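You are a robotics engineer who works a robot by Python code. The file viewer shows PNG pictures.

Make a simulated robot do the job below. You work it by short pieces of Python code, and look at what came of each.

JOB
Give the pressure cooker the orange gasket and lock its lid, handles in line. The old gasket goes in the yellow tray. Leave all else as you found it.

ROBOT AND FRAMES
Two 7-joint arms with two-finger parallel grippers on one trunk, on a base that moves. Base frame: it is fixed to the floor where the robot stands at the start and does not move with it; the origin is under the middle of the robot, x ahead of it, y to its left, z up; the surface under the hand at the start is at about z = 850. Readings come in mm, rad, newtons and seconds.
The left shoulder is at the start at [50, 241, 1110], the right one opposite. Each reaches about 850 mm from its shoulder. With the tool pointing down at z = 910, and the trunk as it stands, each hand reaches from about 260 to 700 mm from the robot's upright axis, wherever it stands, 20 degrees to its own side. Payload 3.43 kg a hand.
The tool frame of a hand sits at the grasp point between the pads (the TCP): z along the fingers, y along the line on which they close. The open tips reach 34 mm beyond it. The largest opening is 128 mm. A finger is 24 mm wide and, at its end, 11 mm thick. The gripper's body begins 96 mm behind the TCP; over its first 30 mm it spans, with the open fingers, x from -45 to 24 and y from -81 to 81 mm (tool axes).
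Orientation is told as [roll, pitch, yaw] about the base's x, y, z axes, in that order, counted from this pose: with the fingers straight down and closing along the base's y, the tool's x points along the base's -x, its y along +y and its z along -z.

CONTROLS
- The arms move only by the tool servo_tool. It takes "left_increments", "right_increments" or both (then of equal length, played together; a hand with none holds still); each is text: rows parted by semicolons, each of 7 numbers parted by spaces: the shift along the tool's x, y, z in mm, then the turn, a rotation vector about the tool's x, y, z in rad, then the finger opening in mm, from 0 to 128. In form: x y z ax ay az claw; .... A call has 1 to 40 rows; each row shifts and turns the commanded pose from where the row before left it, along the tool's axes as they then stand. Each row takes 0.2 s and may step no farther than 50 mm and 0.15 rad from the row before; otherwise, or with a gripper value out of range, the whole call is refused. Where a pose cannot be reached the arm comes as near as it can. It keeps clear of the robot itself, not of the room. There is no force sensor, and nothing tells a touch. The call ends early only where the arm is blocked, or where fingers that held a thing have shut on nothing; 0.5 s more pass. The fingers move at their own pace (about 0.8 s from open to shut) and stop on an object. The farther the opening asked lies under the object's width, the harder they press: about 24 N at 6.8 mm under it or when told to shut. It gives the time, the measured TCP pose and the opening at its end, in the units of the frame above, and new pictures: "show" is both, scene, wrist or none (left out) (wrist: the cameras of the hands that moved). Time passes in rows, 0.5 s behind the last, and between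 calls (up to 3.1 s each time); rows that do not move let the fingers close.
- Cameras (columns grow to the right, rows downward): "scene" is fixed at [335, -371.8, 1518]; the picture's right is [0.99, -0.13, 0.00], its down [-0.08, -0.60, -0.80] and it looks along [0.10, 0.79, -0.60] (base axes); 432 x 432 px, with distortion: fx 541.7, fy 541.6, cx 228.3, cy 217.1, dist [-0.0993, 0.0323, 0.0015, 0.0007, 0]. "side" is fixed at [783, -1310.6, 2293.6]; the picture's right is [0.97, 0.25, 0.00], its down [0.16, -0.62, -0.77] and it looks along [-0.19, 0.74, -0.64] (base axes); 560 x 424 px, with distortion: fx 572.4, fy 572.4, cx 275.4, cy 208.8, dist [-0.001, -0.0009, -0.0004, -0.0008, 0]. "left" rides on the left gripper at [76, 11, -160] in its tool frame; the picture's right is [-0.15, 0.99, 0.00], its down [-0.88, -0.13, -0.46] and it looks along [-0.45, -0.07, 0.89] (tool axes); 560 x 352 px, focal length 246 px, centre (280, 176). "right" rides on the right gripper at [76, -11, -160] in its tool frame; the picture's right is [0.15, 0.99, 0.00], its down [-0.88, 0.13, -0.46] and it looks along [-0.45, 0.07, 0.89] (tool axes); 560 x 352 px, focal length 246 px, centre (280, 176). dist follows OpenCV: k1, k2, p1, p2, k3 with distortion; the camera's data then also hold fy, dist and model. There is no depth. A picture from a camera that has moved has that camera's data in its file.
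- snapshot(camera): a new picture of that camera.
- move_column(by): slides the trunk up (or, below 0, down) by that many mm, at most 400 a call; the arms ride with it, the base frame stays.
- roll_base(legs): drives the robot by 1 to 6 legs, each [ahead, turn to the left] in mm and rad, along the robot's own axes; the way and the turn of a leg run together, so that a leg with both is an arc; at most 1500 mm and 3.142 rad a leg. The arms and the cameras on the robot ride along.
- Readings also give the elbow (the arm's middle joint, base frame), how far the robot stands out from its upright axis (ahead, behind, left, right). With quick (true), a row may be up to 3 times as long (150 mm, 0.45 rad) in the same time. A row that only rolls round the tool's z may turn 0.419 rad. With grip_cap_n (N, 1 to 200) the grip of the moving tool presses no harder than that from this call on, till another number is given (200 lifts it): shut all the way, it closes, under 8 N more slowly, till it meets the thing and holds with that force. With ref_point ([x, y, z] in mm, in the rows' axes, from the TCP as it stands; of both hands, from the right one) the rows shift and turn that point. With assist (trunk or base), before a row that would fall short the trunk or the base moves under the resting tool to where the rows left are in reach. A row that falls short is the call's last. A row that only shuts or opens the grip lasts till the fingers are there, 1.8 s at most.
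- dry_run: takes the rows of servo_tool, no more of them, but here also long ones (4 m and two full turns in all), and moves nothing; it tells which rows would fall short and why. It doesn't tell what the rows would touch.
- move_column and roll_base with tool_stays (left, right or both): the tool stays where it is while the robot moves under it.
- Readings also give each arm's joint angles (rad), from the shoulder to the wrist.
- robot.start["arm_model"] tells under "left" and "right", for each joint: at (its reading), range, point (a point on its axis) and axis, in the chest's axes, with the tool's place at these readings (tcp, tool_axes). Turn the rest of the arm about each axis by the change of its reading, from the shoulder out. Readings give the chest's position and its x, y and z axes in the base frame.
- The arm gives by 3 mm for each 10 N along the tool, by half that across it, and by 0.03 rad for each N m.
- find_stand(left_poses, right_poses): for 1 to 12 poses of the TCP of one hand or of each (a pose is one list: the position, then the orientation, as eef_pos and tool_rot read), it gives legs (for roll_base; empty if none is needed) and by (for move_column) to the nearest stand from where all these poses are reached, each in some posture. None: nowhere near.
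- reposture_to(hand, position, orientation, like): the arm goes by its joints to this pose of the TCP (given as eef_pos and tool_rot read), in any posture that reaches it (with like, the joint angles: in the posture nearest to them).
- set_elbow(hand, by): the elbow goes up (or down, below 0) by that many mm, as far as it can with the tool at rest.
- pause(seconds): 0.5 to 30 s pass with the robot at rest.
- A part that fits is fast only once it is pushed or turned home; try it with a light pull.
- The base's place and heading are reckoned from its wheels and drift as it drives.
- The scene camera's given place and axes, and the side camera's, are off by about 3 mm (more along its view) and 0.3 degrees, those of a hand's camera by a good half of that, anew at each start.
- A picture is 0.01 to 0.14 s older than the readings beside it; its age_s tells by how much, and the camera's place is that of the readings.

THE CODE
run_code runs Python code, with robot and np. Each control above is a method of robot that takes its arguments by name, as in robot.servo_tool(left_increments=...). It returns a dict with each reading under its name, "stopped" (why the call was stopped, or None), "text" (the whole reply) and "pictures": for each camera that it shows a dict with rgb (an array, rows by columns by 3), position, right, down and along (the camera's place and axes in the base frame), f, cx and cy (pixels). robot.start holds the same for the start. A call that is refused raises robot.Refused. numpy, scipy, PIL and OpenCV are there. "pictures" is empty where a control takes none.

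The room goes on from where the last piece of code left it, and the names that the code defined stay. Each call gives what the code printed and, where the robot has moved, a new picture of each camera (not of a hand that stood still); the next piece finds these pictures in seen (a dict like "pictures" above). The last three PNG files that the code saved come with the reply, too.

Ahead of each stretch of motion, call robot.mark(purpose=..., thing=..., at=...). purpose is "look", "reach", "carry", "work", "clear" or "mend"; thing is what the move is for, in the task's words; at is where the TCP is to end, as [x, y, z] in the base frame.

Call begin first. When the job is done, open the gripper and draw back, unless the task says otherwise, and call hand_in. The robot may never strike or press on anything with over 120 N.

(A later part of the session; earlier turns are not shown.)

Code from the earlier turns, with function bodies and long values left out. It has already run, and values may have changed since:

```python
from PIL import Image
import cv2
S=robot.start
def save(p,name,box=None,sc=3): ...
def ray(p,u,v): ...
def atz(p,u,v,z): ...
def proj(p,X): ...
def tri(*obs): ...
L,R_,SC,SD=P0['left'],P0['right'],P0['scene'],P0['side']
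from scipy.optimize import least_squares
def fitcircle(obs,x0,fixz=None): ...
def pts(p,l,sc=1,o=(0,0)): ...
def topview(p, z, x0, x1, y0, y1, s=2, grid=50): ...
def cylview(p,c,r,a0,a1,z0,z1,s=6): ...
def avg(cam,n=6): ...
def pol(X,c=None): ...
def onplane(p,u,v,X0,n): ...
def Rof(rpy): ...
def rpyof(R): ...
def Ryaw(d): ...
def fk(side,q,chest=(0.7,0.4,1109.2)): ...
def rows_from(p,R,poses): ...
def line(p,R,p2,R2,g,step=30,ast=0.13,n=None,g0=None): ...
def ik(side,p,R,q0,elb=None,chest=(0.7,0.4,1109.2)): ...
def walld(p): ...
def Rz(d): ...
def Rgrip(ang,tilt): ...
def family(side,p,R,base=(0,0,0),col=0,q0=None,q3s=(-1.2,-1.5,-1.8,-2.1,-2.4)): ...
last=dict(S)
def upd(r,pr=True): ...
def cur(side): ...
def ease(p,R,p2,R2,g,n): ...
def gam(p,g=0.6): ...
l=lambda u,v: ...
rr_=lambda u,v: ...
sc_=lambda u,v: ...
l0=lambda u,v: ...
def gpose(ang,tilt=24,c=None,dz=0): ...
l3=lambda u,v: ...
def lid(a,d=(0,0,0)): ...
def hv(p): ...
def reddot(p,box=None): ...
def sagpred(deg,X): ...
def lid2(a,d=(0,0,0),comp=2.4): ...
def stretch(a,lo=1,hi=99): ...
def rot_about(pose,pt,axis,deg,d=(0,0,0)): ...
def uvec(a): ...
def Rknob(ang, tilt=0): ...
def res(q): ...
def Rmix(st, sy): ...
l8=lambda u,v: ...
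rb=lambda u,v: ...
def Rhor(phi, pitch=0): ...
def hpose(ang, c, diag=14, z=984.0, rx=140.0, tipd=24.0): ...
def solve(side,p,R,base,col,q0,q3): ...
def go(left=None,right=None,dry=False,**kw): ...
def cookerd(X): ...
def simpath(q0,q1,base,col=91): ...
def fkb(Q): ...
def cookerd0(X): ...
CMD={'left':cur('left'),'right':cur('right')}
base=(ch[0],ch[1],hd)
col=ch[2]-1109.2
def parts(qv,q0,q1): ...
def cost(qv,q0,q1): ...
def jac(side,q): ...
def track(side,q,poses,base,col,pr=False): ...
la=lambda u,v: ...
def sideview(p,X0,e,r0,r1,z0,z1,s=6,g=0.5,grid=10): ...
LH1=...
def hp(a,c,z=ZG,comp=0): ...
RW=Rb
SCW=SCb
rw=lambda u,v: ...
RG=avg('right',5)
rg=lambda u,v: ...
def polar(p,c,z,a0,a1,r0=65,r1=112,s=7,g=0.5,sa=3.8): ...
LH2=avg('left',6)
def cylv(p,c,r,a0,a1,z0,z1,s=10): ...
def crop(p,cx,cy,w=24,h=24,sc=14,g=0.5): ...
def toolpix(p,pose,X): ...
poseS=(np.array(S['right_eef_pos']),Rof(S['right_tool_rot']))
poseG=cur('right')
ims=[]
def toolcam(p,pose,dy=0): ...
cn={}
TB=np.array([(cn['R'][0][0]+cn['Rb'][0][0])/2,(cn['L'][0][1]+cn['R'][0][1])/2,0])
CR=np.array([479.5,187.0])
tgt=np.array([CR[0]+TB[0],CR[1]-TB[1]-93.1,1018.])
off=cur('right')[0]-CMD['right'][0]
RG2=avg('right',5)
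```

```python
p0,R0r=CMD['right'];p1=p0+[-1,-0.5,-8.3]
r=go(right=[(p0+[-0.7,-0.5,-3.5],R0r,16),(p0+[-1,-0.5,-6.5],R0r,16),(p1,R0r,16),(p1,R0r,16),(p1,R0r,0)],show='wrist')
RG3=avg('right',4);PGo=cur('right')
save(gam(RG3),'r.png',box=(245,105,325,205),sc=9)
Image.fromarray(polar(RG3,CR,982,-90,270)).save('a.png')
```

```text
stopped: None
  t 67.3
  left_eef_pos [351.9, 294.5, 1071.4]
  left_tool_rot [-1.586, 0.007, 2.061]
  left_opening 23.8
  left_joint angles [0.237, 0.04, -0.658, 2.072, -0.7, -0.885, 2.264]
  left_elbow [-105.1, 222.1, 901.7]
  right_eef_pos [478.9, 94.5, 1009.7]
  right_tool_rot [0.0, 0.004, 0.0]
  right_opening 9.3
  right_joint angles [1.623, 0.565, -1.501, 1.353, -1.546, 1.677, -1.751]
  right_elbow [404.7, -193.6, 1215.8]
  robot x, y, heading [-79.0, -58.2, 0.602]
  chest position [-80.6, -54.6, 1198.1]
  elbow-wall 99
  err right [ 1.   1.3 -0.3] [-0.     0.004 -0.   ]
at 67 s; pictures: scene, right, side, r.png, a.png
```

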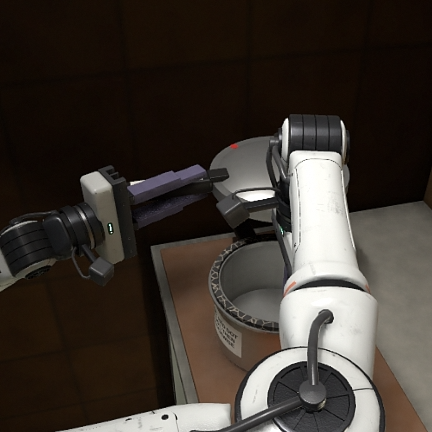

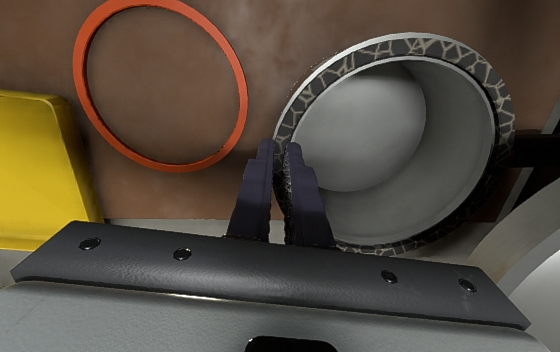

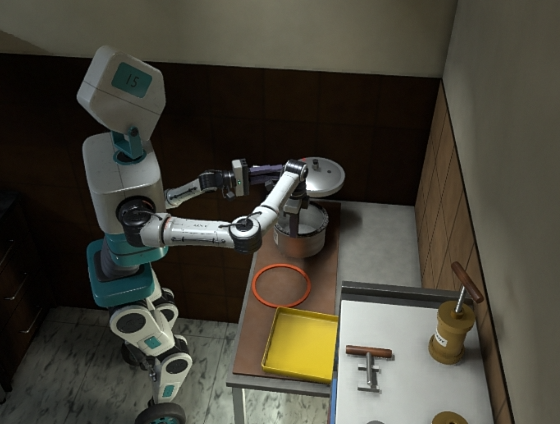

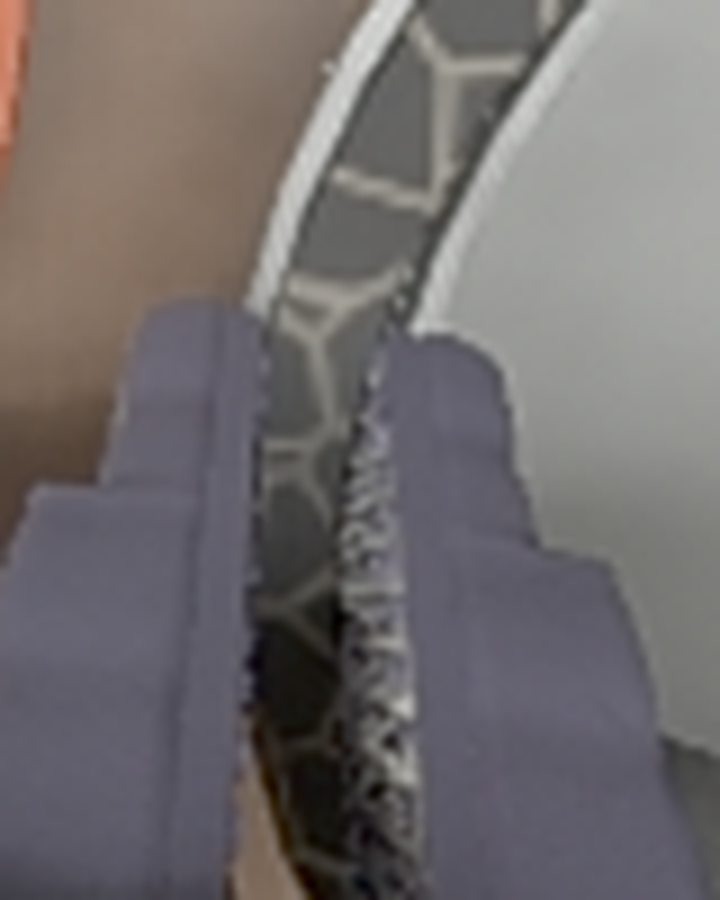

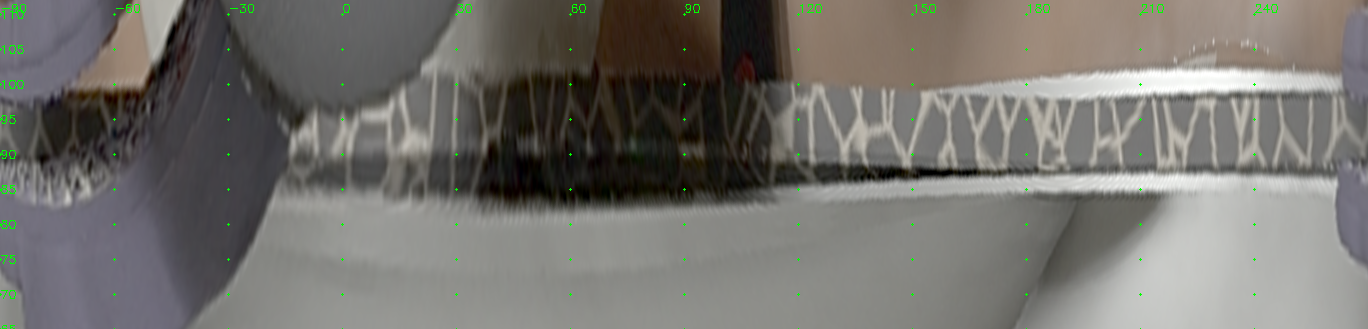

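```python
robot.mark(purpose='carry',thing='old gasket (to the yellow tray)',at=[541,-331,905])
p1,R0r=CMD['right']
r=go(right=[(p1+[0,0,z],R0r,0) for z in (1.5,4,8,14,20)],show='both')
RG4=avg('right',3);LH3=avg('left',3)
save(np.vstack([gam(x)[20:260,240:560] for x in (RG3,RG4)]),'r.png',sc=2.8)
save(np.hstack([np.rot90(gam(x)[0:120,320:500],-1) for x in (LH2,LH3)]),'l.png',sc=5)
```

```text
stopped: None
  t 68.7
  left_eef_pos [351.8, 294.4, 1071.7]
  left_tool_rot [-1.586, 0.007, 2.061]
  left_opening 23.8
  left_joint angles [0.239, 0.042, -0.66, 2.073, -0.7, -0.888, 2.265]
  left_elbow [-103.2, 221.0, 899.3]
  right_eef_pos [477.5, 94.3, 1029.2]
  right_tool_rot [-0.002, 0.005, 0.001]
  right_opening 9.2
  right_joint angles [1.658, 0.557, -1.492, 1.339, -1.524, 1.71, -1.752]
  right_elbow [405.2, -196.8, 1226.0]
  robot x, y, heading [-79.0, -58.2, 0.602]
  chest position [-80.7, -54.7, 1197.9]
  elbow-wall 100
  err right [-0.4  1.1 -0.8] [-0.002  0.005  0.001]
at 69 s; pictures: scene, right, side, r.png, l.png
```

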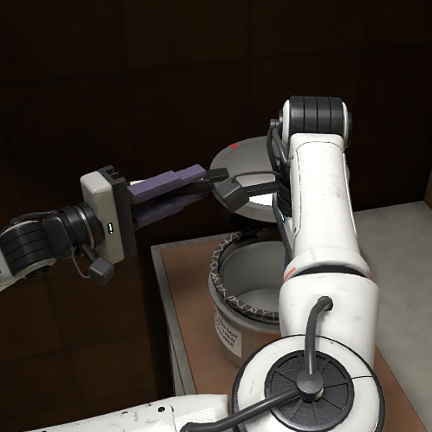

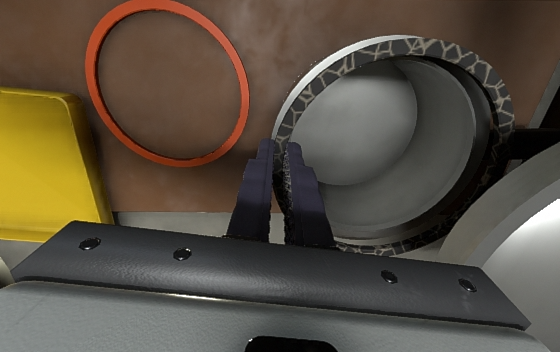

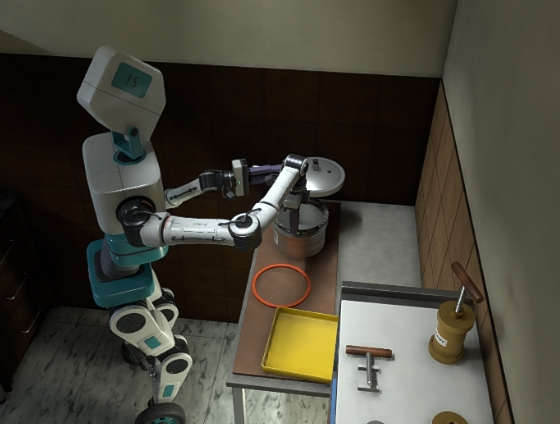

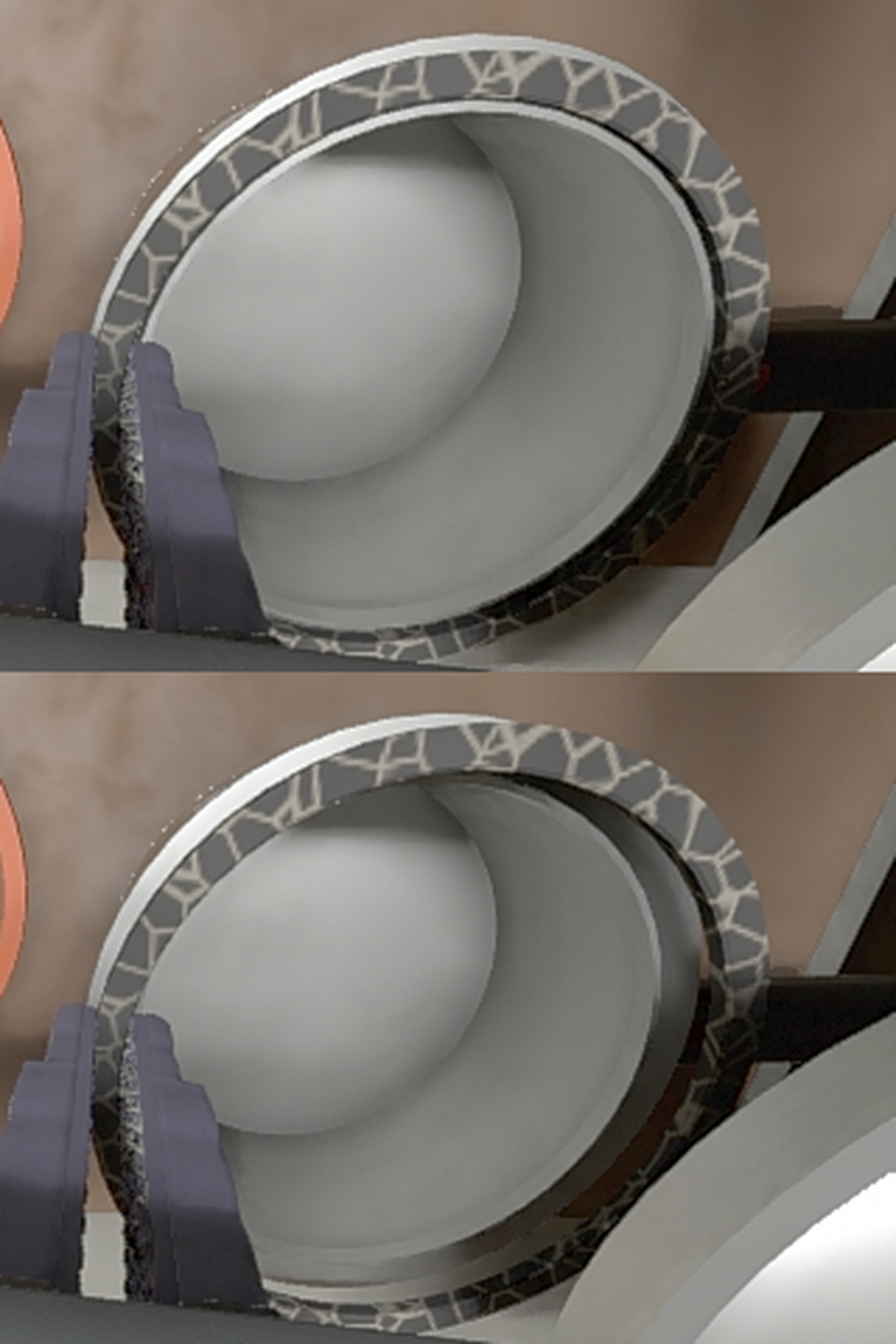

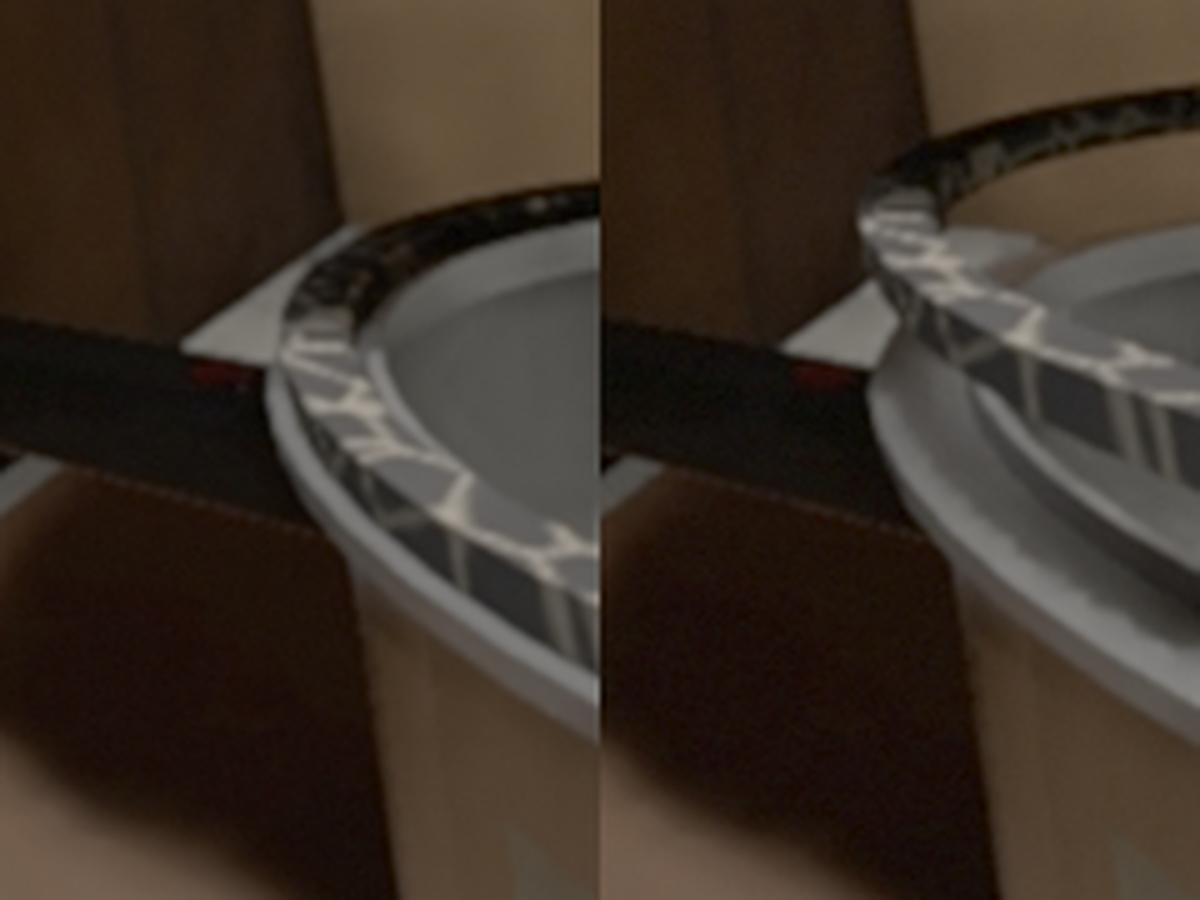

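```python
def orange(p):
    a=np.asarray(p['rgb'],float);return (a[...,0]>1.9*a[...,1])&(a[...,0]>2.6*a[...,2])&(a[...,0]>45)
def ringpts(p,big=True):
    m=orange(p).astype(np.uint8);n,lab,st,_=cv2.connectedComponentsWithStats(m);return lab,st
TC=np.array([608,-261.]);YT=-42.5
T1=np.r_[TC-93.1*uvec(90+YT)[:2],948]
p1,R0r=CMD['right'];n=18;Rp=[]
for k in range(1,n+1):
    s=0.3*k/n+0.35*(1-np.cos(np.pi*k/n));p=p1+(T1-p1)*s
    u=np.clip((s-0.5)/0.5,0,1);p[2]=p1[2]+8*np.sin(np.pi*min(s/0.6,1))+(T1[2]-p1[2])*(0.5*u*u*(3-2*u)+0.5*u*u)
    Rp.append((p,Ryaw(YT*s),0))
track('right',last['right_joint angles'],Rp,base,col,4)
if go(right=Rp,dry=True): r=go(right=Rp,show='both')
RT=avg('right',3)
Image.fromarray(topview(RT,894,460,780,-420,-100,3,20*2)).save('a.png')
Image.fromarray(np.hstack([topview(x,872,350,590,-165,75,2.9,20*2) for x in (RG3,RW)])).save('b.png')
```

```text
[ 479.   84. 1031.] [ 1.66  0.59 -1.49  1.37 -1.52  1.71 -1.74] [ 405. -204. 1224.] 587
   [ 492.    5. 1037.] [ 1.67  0.83 -1.48  1.55 -1.51  1.74 -1.66] [ 402. -277. 1223.] 659
   [ 512. -118. 1034.] [ 1.67  1.17 -1.47  1.69 -1.51  1.75 -1.64] [ 367. -376. 1215.] 753
   [ 531. -242.  990.] [ 1.6   1.46 -1.52  1.68 -1.56  1.65 -1.73] [ 313. -447. 1202.] 817
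   [ 544. -320.  952.] [ 1.54  1.58 -1.57  1.58 -1.57  1.53 -1.82] [ 285. -472. 1199.] 838
   [ 545. -330.  948.] [ 1.53  1.59 -1.58  1.56 -1.57  1.52 -1.83] [ 282. -474. 1198.] 840
dry: every row is in reach
stopped: None
  t 72.8
  left_eef_pos [352.0, 294.6, 1071.4]
  left_tool_rot [-1.586, 0.007, 2.061]
  left_opening 23.8
  left_joint angles [0.236, 0.042, -0.66, 2.072, -0.703, -0.885, 2.269]
  left_elbow [-107.2, 223.1, 904.4]
  right_eef_pos [544.6, -328.1, 947.3]
  right_tool_rot [-0.002, -0.005, -0.745]
  right_opening 9.2
  right_joint angles [1.459, 1.595, -1.511, 1.574, -1.573, 1.517, -1.819]
  right_elbow [283.5, -474.1, 1198.3]
  robot x, y, heading [-79.0, -58.2, 0.602]
  chest position [-80.0, -56.4, 1199.6]
  elbow-wall 98
  err right [-0.5  1.5 -0.7] [-0.005 -0.002 -0.003]
at 73 s; pictures: scene, right, side, a.png, b.png
```

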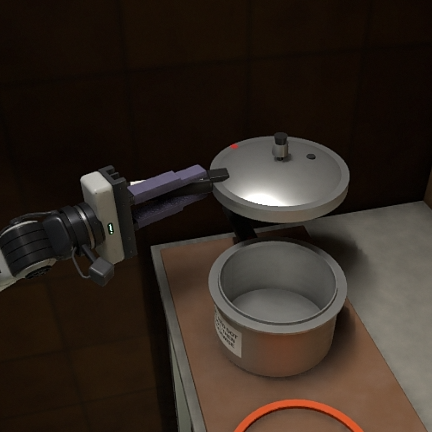

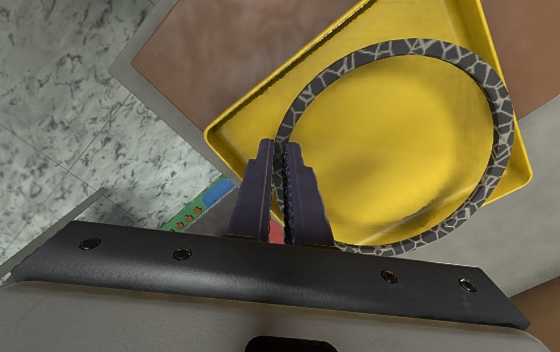

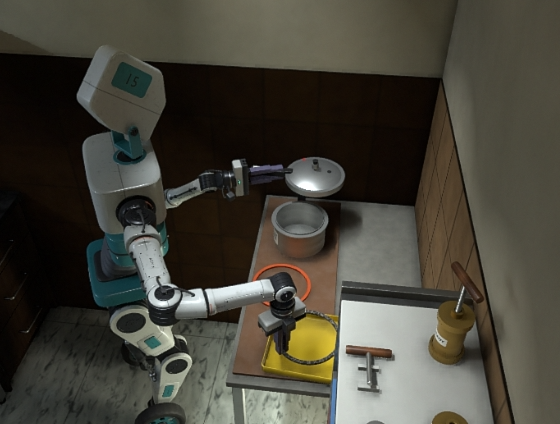

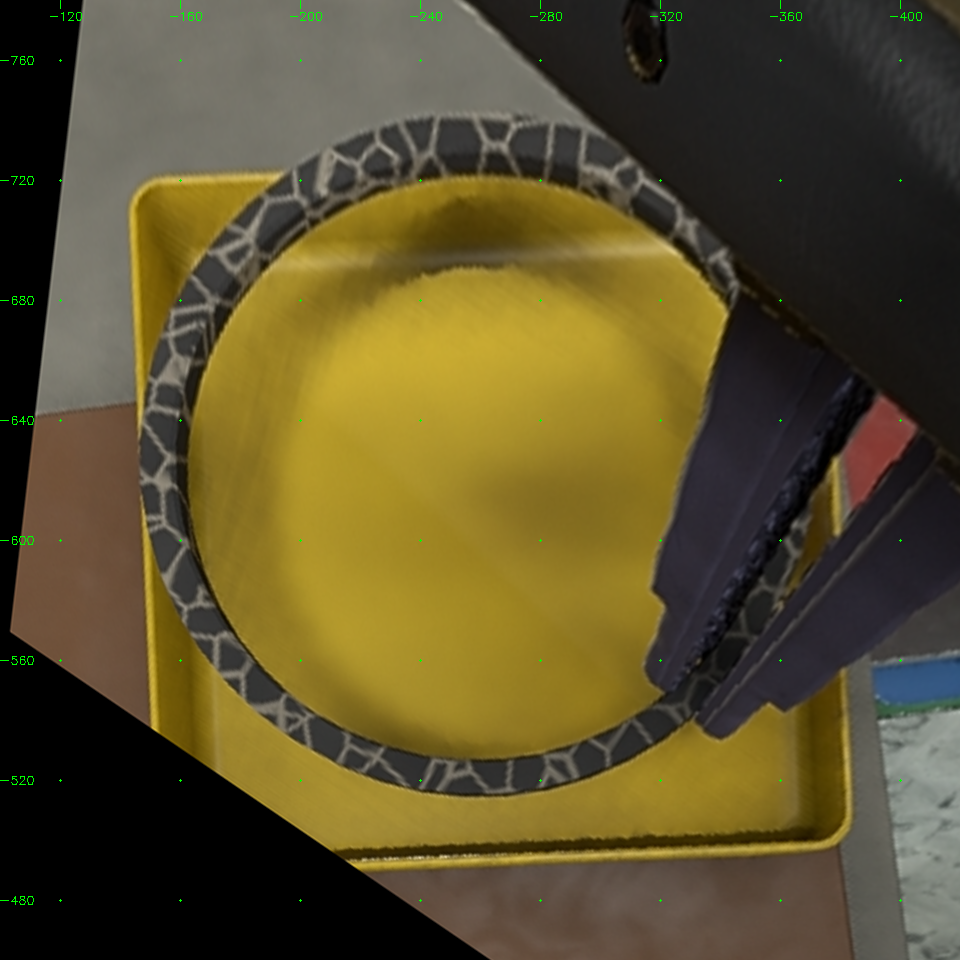

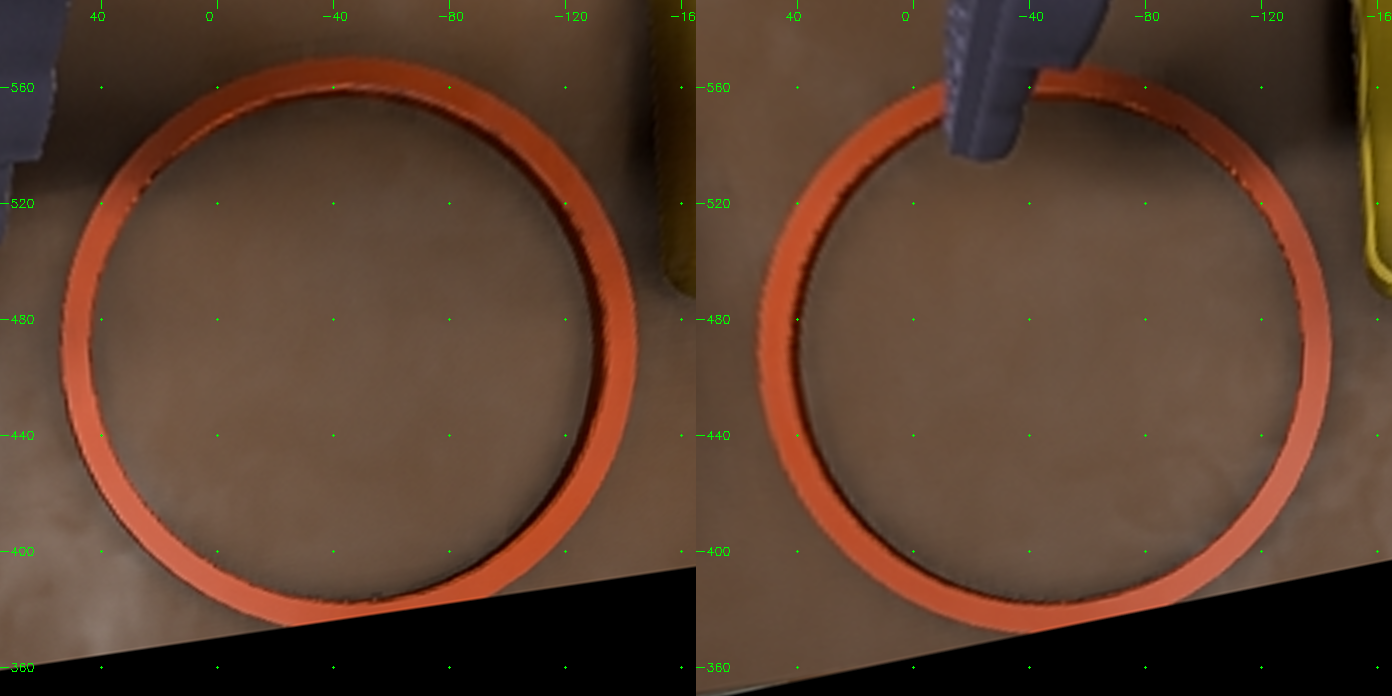

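```python
SCE=avg('scene',5)
p1,R1=CMD['right'];p2=np.r_[p1[:2]+[1,-2],902.5]
r=go(right=ease(p1,R1,p2+[0,0,3],R1,0,4)+[(p2,R1,0)],show='wrist');RT1=r['pictures']['right']
robot.mark(purpose='clear',thing='old gasket',at=(p2+[0,0,45]).round().tolist())
r=go(right=[(p2,R1,22),(p2+[0,0,6],R1,22),(p2+[0,0,22],R1,22),(p2+[-2,3,42],R1,22)],show='wrist');RT2=r['pictures']['right']
O1=np.array([470,-45.5+1-93.1,925.])
robot.mark(purpose='reach',thing='orange gasket',at=[470,-138,899])
p3=CMD['right'][0];Rp=[];n=10
for k in range(1,n+1):
    s=0.4*k/n+0.3*(1-np.cos(np.pi*k/n));p=p3+(O1-p3)*s
    p[2]=p3[2]+8*np.sin(np.pi*s)+(O1[2]-p3[2])*s**4
    Rp.append((p,Ryaw(YT*(1-s)),22))
if go(right=Rp,dry=True): r=go(right=Rp,show='both')
RO=avg('right',4)
save(np.vstack([gam(x)[20:270,200:560] for x in (RT1,RT2)]),'r.png',sc=2.4)
save(gam(RO),'a.png',box=(230,0,560,260),sc=4.2)
```

```text
stopped: None
  t 74.1
  left_eef_pos [351.5, 294.7, 1071.6]
  left_tool_rot [-1.586, 0.007, 2.061]
  left_opening 23.8
  left_joint angles [0.236, 0.042, -0.66, 2.072, -0.703, -0.883, 2.269]
  left_elbow [-107.2, 223.1, 904.4]
  right_eef_pos [546.7, -330.4, 904.8]
  right_tool_rot [0.006, 0.003, -0.742]
  right_opening 9.2
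  right_joint angles [1.375, 1.578, -1.567, 1.543, -1.56, 1.375, -1.834]
  right_elbow [286.1, -471.8, 1197.0]
  robot x, y, heading [-79.0, -58.2, 0.602]
  chest position [-81.5, -55.7, 1199.7]
  elbow-wall 98
  err right [0.6 1.2 2.3] [ 0.006 -0.002 -0.   ]
stopped: None
  t 75.8
  left_eef_pos [352.0, 294.5, 1071.4]
  left_tool_rot [-1.586, 0.007, 2.061]
  left_opening 23.8
  left_joint angles [0.236, 0.042, -0.66, 2.072, -0.703, -0.885, 2.269]
  left_elbow [-107.2, 223.1, 904.4]
  right_eef_pos [544.8, -327.9, 944.4]
  right_tool_rot [0.006, 0.003, -0.742]
  right_opening 22.2
  right_joint angles [1.422, 1.599, -1.485, 1.576, -1.564, 1.501, -1.822]
  right_elbow [279.9, -474.1, 1200.2]
  robot x, y, heading [-79.0, -58.2, 0.602]
  chest position [-81.4, -55.0, 1199.1]
  elbow-wall 98
  err right [ 0.7  0.7 -0.1] [ 0.006 -0.002 -0.   ]
dry: every row is in reach
stopped: None
  t 78.2
  left_eef_pos [352.0, 294.5, 1071.5]
  left_tool_rot [-1.586, 0.007, 2.061]
  left_opening 23.8
  left_joint angles [0.236, 0.044, -0.66, 2.07, -0.703, -0.883, 2.269]
  left_elbow [-107.2, 223.1, 904.4]
  right_eef_pos [469.7, -136.7, 924.4]
  right_tool_rot [0.001, -0.004, 0.002]
  right_opening 22.2
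  right_joint angles [1.393, 1.295, -1.494, 1.913, -1.651, 1.497, -1.923]
  right_elbow [346.3, -411.8, 1185.0]
  robot x, y, heading [-79.0, -58.2, 0.602]
  chest position [-81.4, -55.1, 1199.5]
  elbow-wall 98
  err right [-0.3  0.9 -0.6] [ 0.001 -0.004  0.002]
at 78 s; pictures: scene, right, side, r.png, a.png
```

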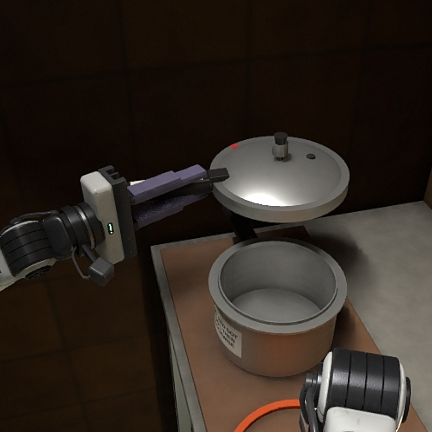

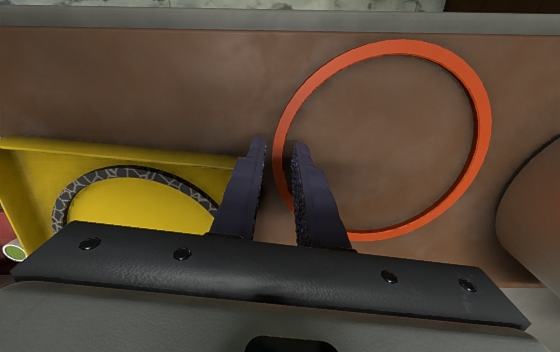

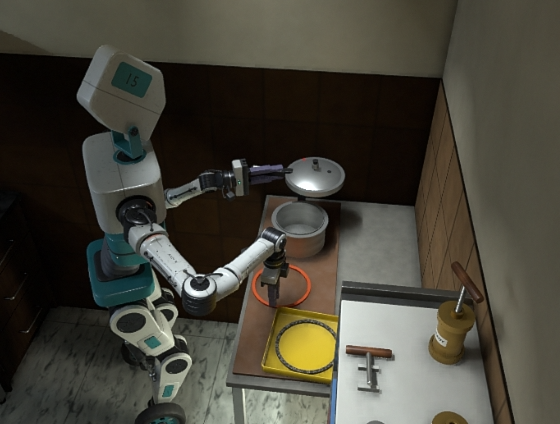

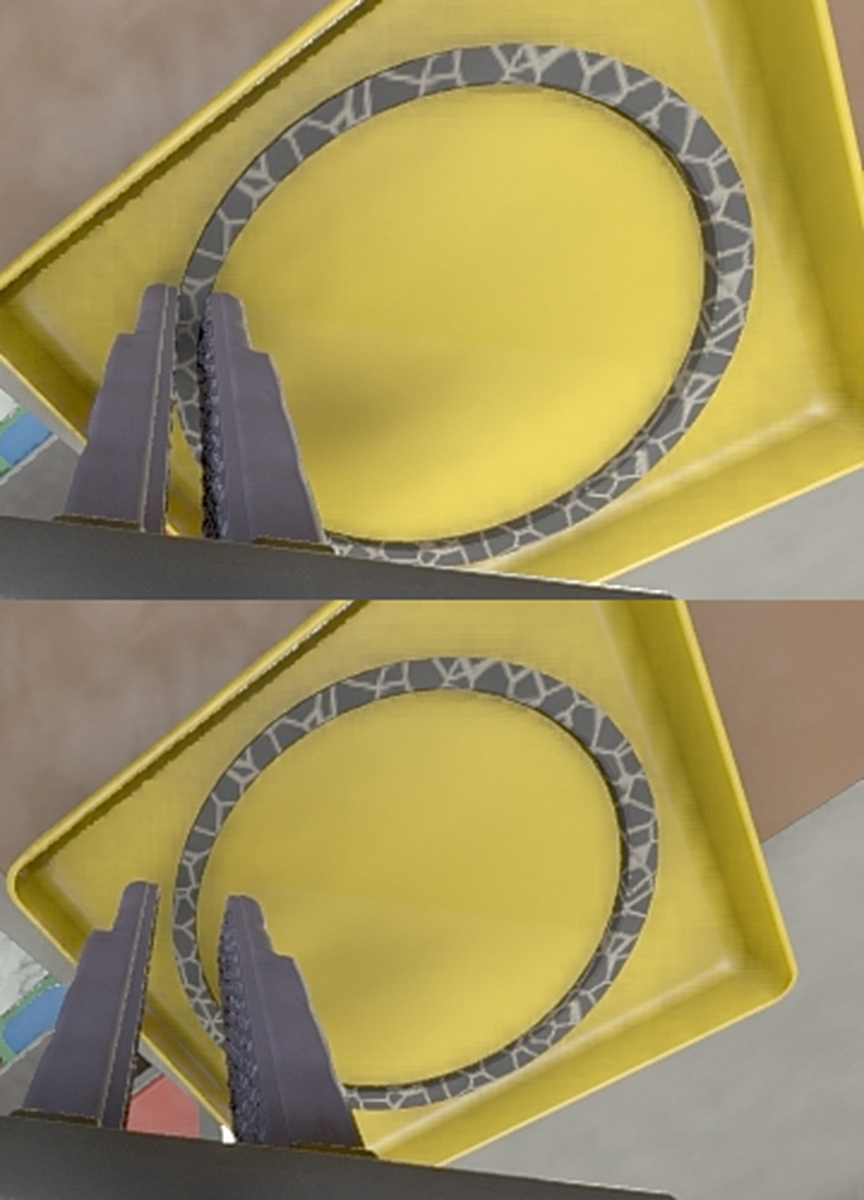

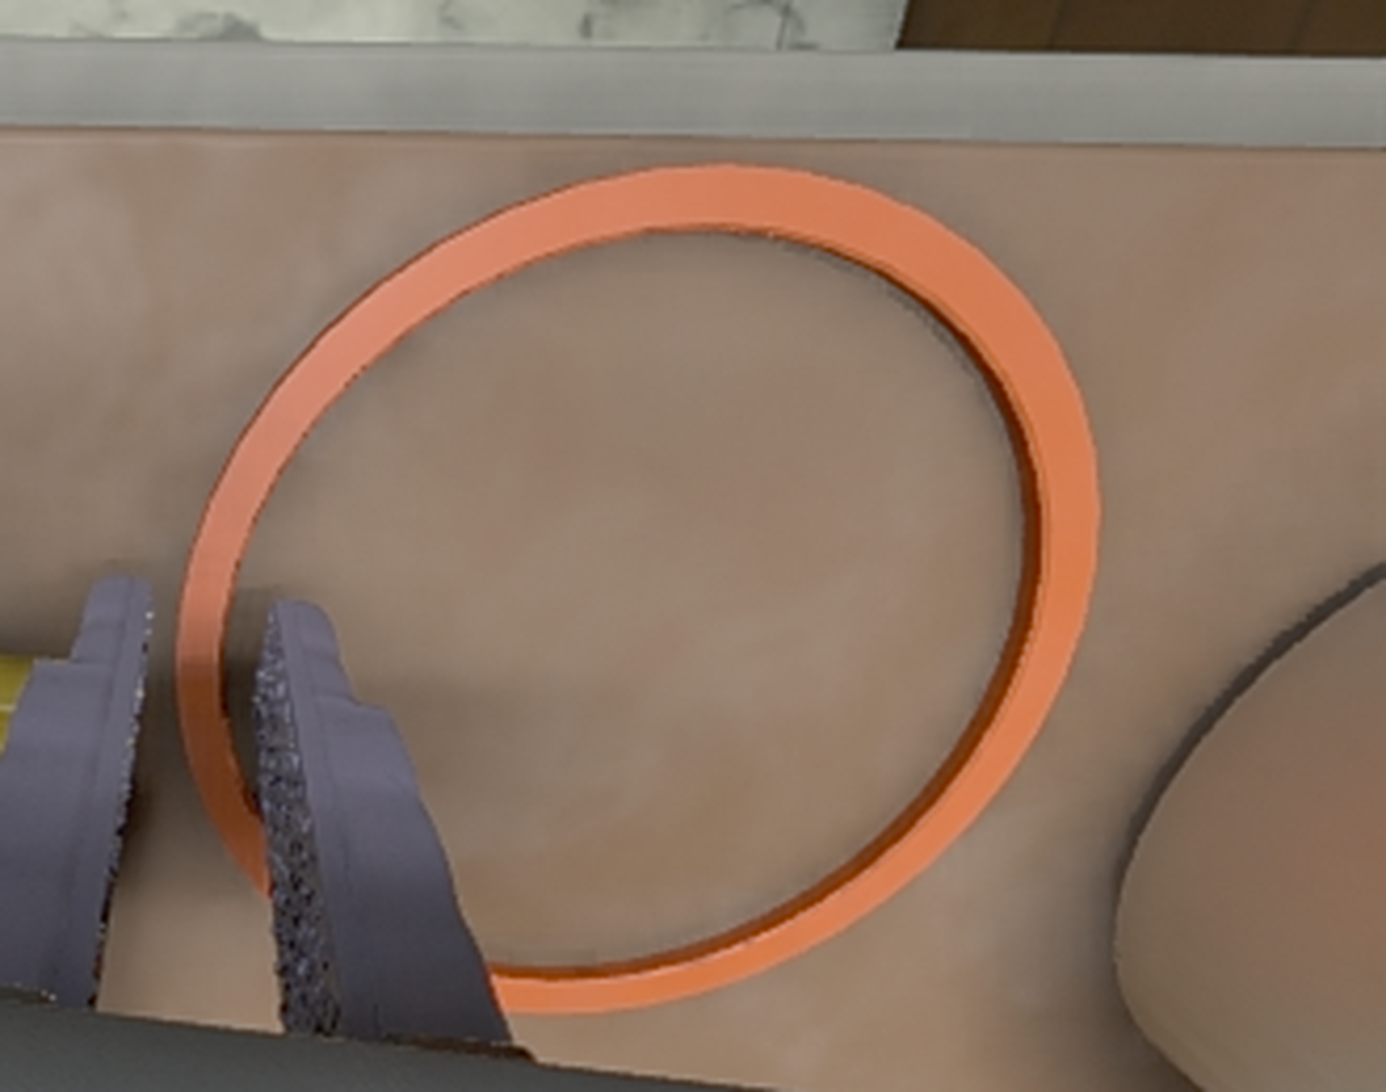

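```python
from scipy.ndimage import map_coordinates,gaussian_filter1d
def edges(p,feat,c,z,r0,angs,win=4,sign=-1):
    out=[];rs=np.arange(r0-win,r0+win,0.1)
    for a in angs:
        prof=0
        for da in (-1,0,1):
            X=np.r_[c,z]+rs[:,None]*uvec(a+da);uv=proj(p,X)-0.5
            prof=prof+map_coordinates(feat,[uv[:,1],uv[:,0]],order=1)
        g=sign*np.gradient(gaussian_filter1d(prof,4));i=np.argmax(g)
        out.append((p,*proj(p,np.r_[c,z]+rs[i]*uvec(a))[0]))
    return out
def fitr(obs,x0,rad):
    s=least_squares(lambda q:[np.linalg.norm(atz(p,u,v,q[2])[:2]-q[:2])-rad for p,u,v in obs],x0,loss='soft_l1',f_scale=0.3)
    return s.x,float(np.std(s.fun))
def fo(p):
    a=np.asarray(p['rgb'],float);return a[...,0]-a[...,2]
def ringfit(p,feat,x0,rad,angs,sign=-1,win=4):
    x=np.array(x0,float)
    for w in (win,2): x,sd=fitr(edges(p,feat,x[:2],x[2],rad,angs,w,sign),x,rad)
    return x,sd
AN=list(range(15,255,6))
xo,sd=ringfit(RO,fo(RO),[471,-45.5,872],99.5,AN);print('orange',xo.round(2),sd)
xr,sd=ringfit(RT1,fo(RT1),[610,-262,878],99.5,AN,+1);print('old in tray',xr.round(2),sd)
relT=Rof([0.006,0.003,-0.742]).T@(xr-[546.7,-330.4,904.8]);print('rel',relT.round(2))
x2,sd=ringfit(RT2,fo(RT2),[610,-262,878],99.5,AN,+1);print('old after',x2.round(2),sd)
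lum=lambda p:np.asarray(gam(p,0.5),float).mean(2)
for nm,p in (('RG',RG),('RG2',RG2),('RG3',RG3)):
    print(nm,'lip outer',ringfit(p,lum(p),[479.5,187,979],86.8,list(range(15,170,5)),-1,2.5),'flange',fitcircle(edges(p,lum(p),(479.5,187),976,102,range(175,260,5),2.5),[479,187,102],976)[0])
```

```text
orange [471.42 -41.42 872.  ] 0.12251535208174821
old in tray [ 611.15 -264.    877.14] 0.5139065417046802
rel [-2.72 92.33 28.21]
old after [ 612.07 -261.8   875.38] 0.2547427683625821
RG lip outer (array([477.33768695, 182.74449269, 981.34047828]), 0.5905814302720261) flange [478.5 186.4 100.6]
RG2 lip outer (array([476.30621507, 183.20124024, 981.21831974]), 0.6411519504152048) flange [477.4 186.7 100.5]
RG3 lip outer (array([477.50245956, 182.86611554, 982.29865613]), 0.6088880537583867) flange [478.7 186.9 100.7]
at 78 s; pictures: none, as the robot has not moved
```

```python
off=np.array([0.3,1.0,-0.6]);tg=np.array([469.8,-133.7,898.8])-off
p1,R1=CMD['right']
r=go(right=[(np.r_[p1[:2]*0.4+tg[:2]*0.6,918],R1,22),(tg+[0,0,9],R1,22),(tg+[0,0,3],R1,22),(tg,R1,22),(tg,R1,0)],show='wrist')
RO1=avg('right',3)
def rel(p,x0):
    pose=cur('right');x,sd=ringfit(p,fo(p),x0,99.5,AN);rl=pose[1].T@(x-pose[0]);print('ring',x.round(2),round(sd,2),'rel',rl.round(2));return x,rl
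x,rl=rel(RO1,xo)
if 7.5<last['right_opening']<13 and rl[2]<28.6:
    robot.mark(purpose='carry',thing='orange gasket (to the rim of the pot)',at=[478,95,1009])
    r=go(right=[(tg+[0,0,z],R1,0) for z in (2,7,15)],show='wrist')
    RO2=avg('right',3);x,rl=rel(RO2,x+[0,0,15])
```

```text
stopped: None
  t 80.1
  left_eef_pos [352.0, 294.6, 1071.4]
  left_tool_rot [-1.586, 0.007, 2.061]
  left_opening 23.8
  left_joint angles [0.236, 0.044, -0.66, 2.07, -0.703, -0.883, 2.269]
  left_elbow [-107.2, 223.1, 904.4]
  right_eef_pos [468.0, -133.7, 900.1]
  right_tool_rot [0.001, -0.002, 0.0]
  right_opening 8.8
  right_joint angles [1.344, 1.278, -1.513, 1.897, -1.688, 1.438, -1.915]
  right_elbow [350.0, -405.7, 1175.4]
  robot x, y, heading [-79.0, -58.2, 0.602]
  chest position [-81.4, -55.0, 1199.5]
  elbow-wall 98
  err right [-1.5  1.   0.7] [ 0.001 -0.002  0.   ]
ring [472.21 -39.28 873.06] 0.34 rel [-4.16 94.4  27.15]
stopped: None
  t 81.2
  left_eef_pos [352.0, 294.5, 1071.4]
  left_tool_rot [-1.586, 0.007, 2.061]
  left_opening 23.8
  left_joint angles [0.236, 0.044, -0.66, 2.07, -0.703, -0.883, 2.269]
  left_elbow [-107.2, 223.1, 904.4]
  right_eef_pos [469.4, -133.3, 914.1]
  right_tool_rot [-0.001, -0.002, 0.0]
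  right_opening 8.8
  right_joint angles [1.367, 1.283, -1.494, 1.902, -1.669, 1.477, -1.916]
  right_elbow [348.2, -408.4, 1179.3]
  robot x, y, heading [-79.0, -58.2, 0.602]
  chest position [-81.4, -55.0, 1199.5]
  elbow-wall 98
  err right [-0.1  1.4 -0.3] [-0.001 -0.002 -0.   ]
ring [473.6  -40.12 887.53] 0.26 rel [-4.15 93.2  26.49]
at 81 s; pictures: scene, right, side
```

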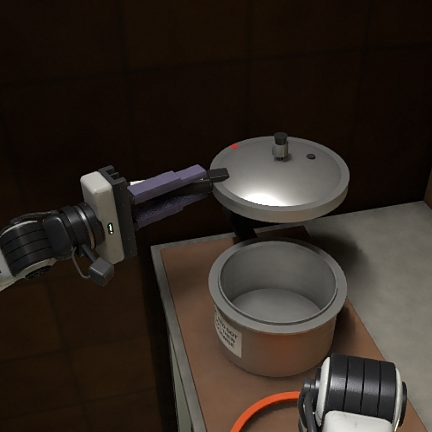

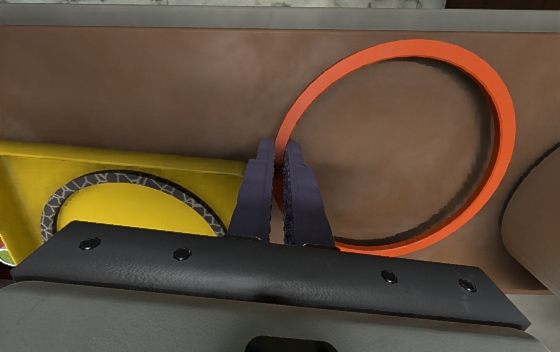

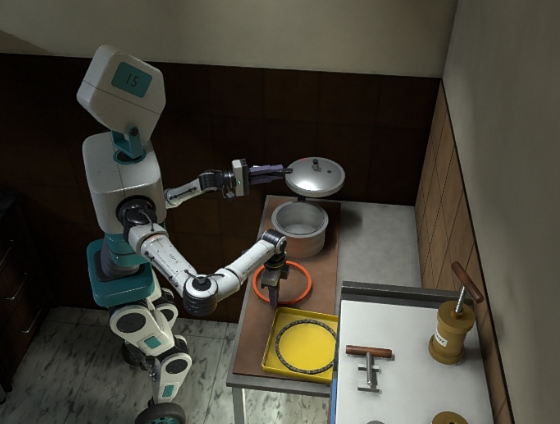

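```python
p1,R1=CMD['right']
W=[(469.5,-135,924),(469.7,-135,944),(470,-134.5,968),(470.3,-132,992),(470.7,-125,1013),(471.2,-110,1028),(472,-86,1035),(473,-55,1037),(474,-22,1036),(475,10,1034),(475.7,40,1031),(476.2,65,1028),(476.5,82,1025),(476.7,91,1022),(476.7,93.3,1020)]
Rp=[(np.array(w,float),R1,0) for w in W]
if go(right=Rp,dry=True): r=go(right=Rp,show='both')
RO3=avg('right',5)
def ascam(p,ref=RG3): return dict(p,position=ref['position'],right=ref['right'],down=ref['down'],along=ref['along'])
xg,_=ringfit(ascam(RO3),fo(RO3),[481,187,983],99.5,AN);xold,_=ringfit(ascam(RT1),fo(RT1),[481,187,983],99.5,AN,+1);print('orange',xg.round(2),'old',xold.round(2))
save(np.vstack([gam(x)[20:260,240:560] for x in (RG2,RO3)]),'r.png',sc=3)
Image.fromarray(np.vstack([polar(RG2,(479,187),979,-90,270),polar(RO3,(479,187),979,-90,270)])).save('a.png')
print(rel(RO3,[481,187,993]))
```

```text
dry: every row is in reach
stopped: None
  t 84.7
  left_eef_pos [352.0, 294.6, 1071.4]
  left_tool_rot [-1.586, 0.007, 2.061]
  left_opening 23.8
  left_joint angles [0.236, 0.04, -0.658, 2.072, -0.702, -0.883, 2.267]
  left_elbow [-105.1, 222.1, 899.6]
  right_eef_pos [476.9, 95.4, 1020.1]
  right_tool_rot [0.001, -0.004, 0.0]
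  right_opening 8.8
  right_joint angles [1.592, 0.56, -1.422, 1.358, -1.59, 1.731, -1.744]
  right_elbow [406.6, -194.9, 1209.8]
  robot x, y, heading [-79.0, -58.2, 0.602]
  chest position [-81.4, -55.0, 1199.0]
  elbow-wall 99
  err right [0.2 2.1 0.1] [ 0.001 -0.004  0.   ]
orange [481.18 187.96 983.07] old [480.78 187.2  982.52]
ring [480.16 187.07 992.88] 0.49 rel [-3.15 91.64 27.33]
(array([480.16142436, 187.07009437, 992.87631206]), array([-3.15250381, 91.64281203, 27.32817228]))
at 85 s; pictures: scene, right, side, r.png, a.png
```

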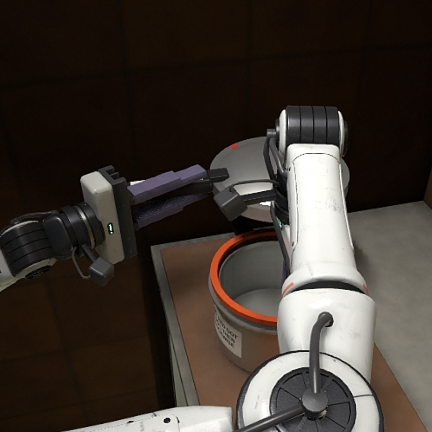

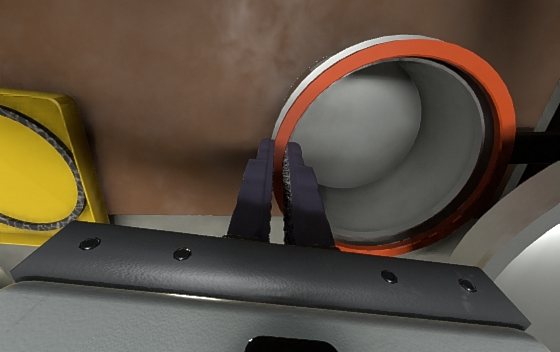

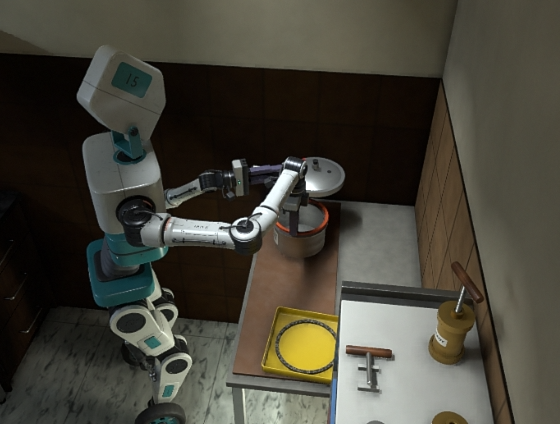

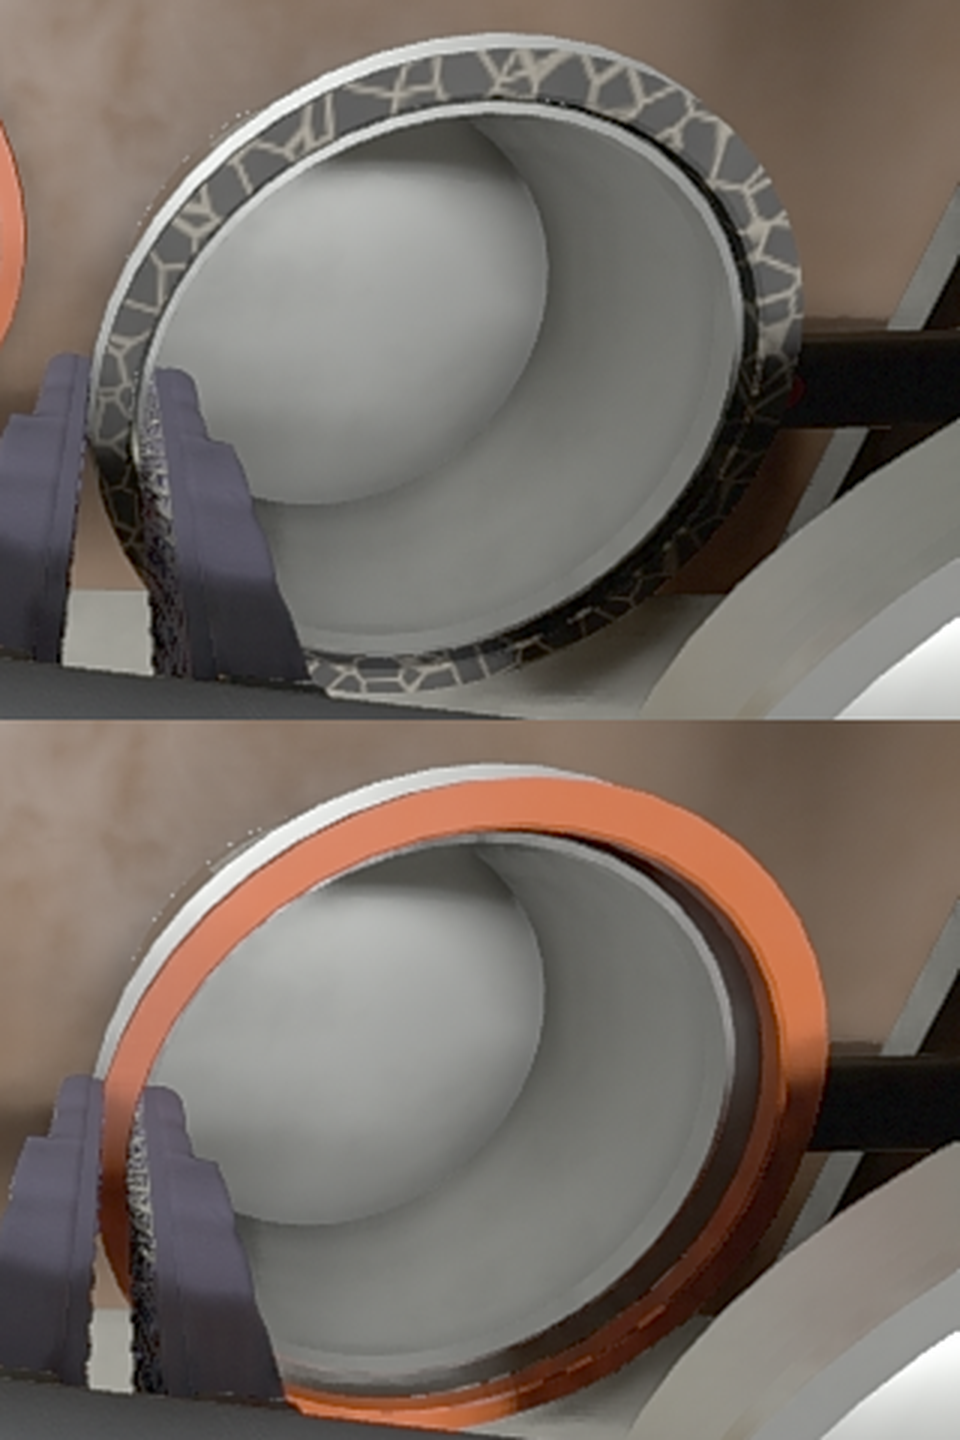

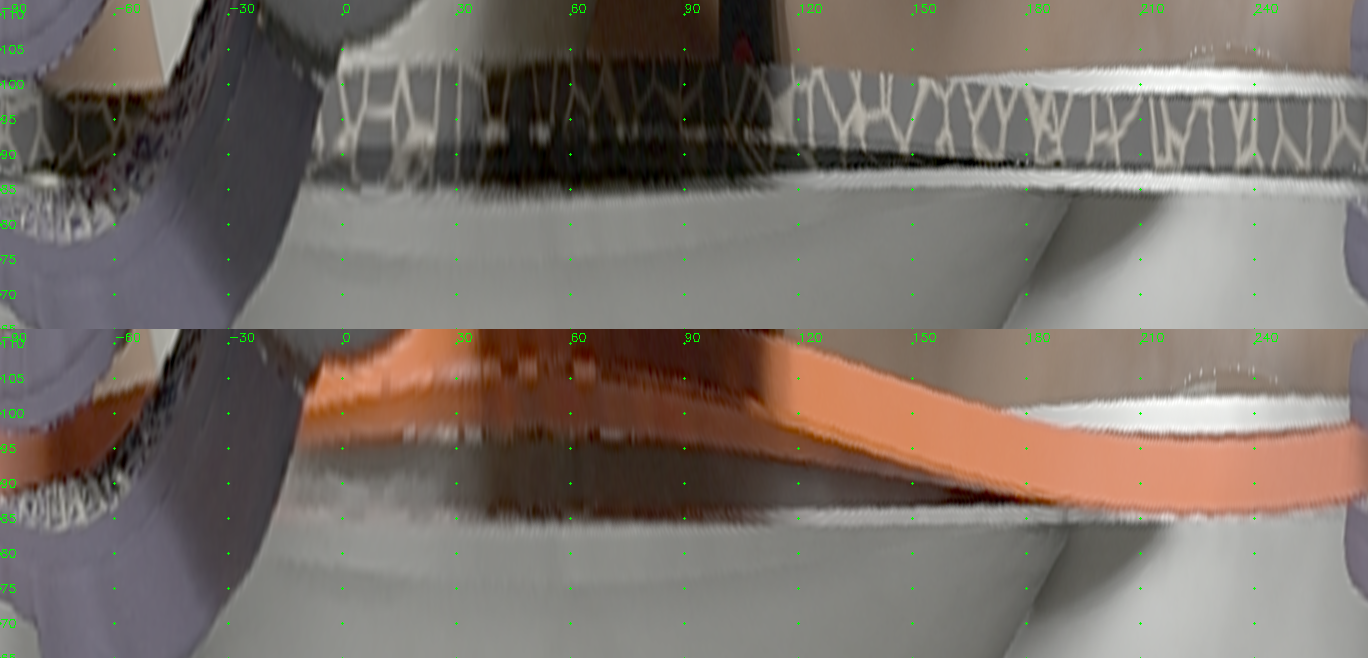

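```python
p1,R1=CMD['right'];d=np.array([-0.6,-0.9,0])
r=go(right=[(p1+d+[0,0,-z],R1,0) for z in (2,5,8,10,11)],show='both')
RO4=avg('right',5);LH4=avg('left',4)
save(np.vstack([gam(x)[20:260,240:560] for x in (RG3,RO4)]),'r.png',sc=3)
Image.fromarray(np.vstack([polar(RG3,(479.5,187),979,-90,270),polar(RO4,(479.5,187),979,-90,270)])).save('a.png')
save(np.hstack([np.rot90(gam(x)[0:120,320:500],-1) for x in (LH2,LH4)]),'l.png',sc=5)
```

```text
stopped: None
  t 85.8
  left_eef_pos [351.8, 294.4, 1071.6]
  left_tool_rot [-1.586, 0.007, 2.061]
  left_opening 23.8
  left_joint angles [0.236, 0.042, -0.658, 2.072, -0.703, -0.883, 2.267]
  left_elbow [-105.1, 222.1, 899.6]
  right_eef_pos [476.4, 93.6, 1009.5]
  right_tool_rot [0.001, -0.004, 0.0]
  right_opening 8.8
  right_joint angles [1.574, 0.565, -1.428, 1.37, -1.6, 1.714, -1.74]
  right_elbow [405.6, -196.0, 1206.2]
  robot x, y, heading [-79.0, -58.2, 0.602]
  chest position [-81.7, -55.1, 1199.1]
  elbow-wall 99
  err right [0.3 1.2 0.5] [ 0.001 -0.004  0.   ]
at 86 s; pictures: scene, right, side, r.png, a.png, l.png
```

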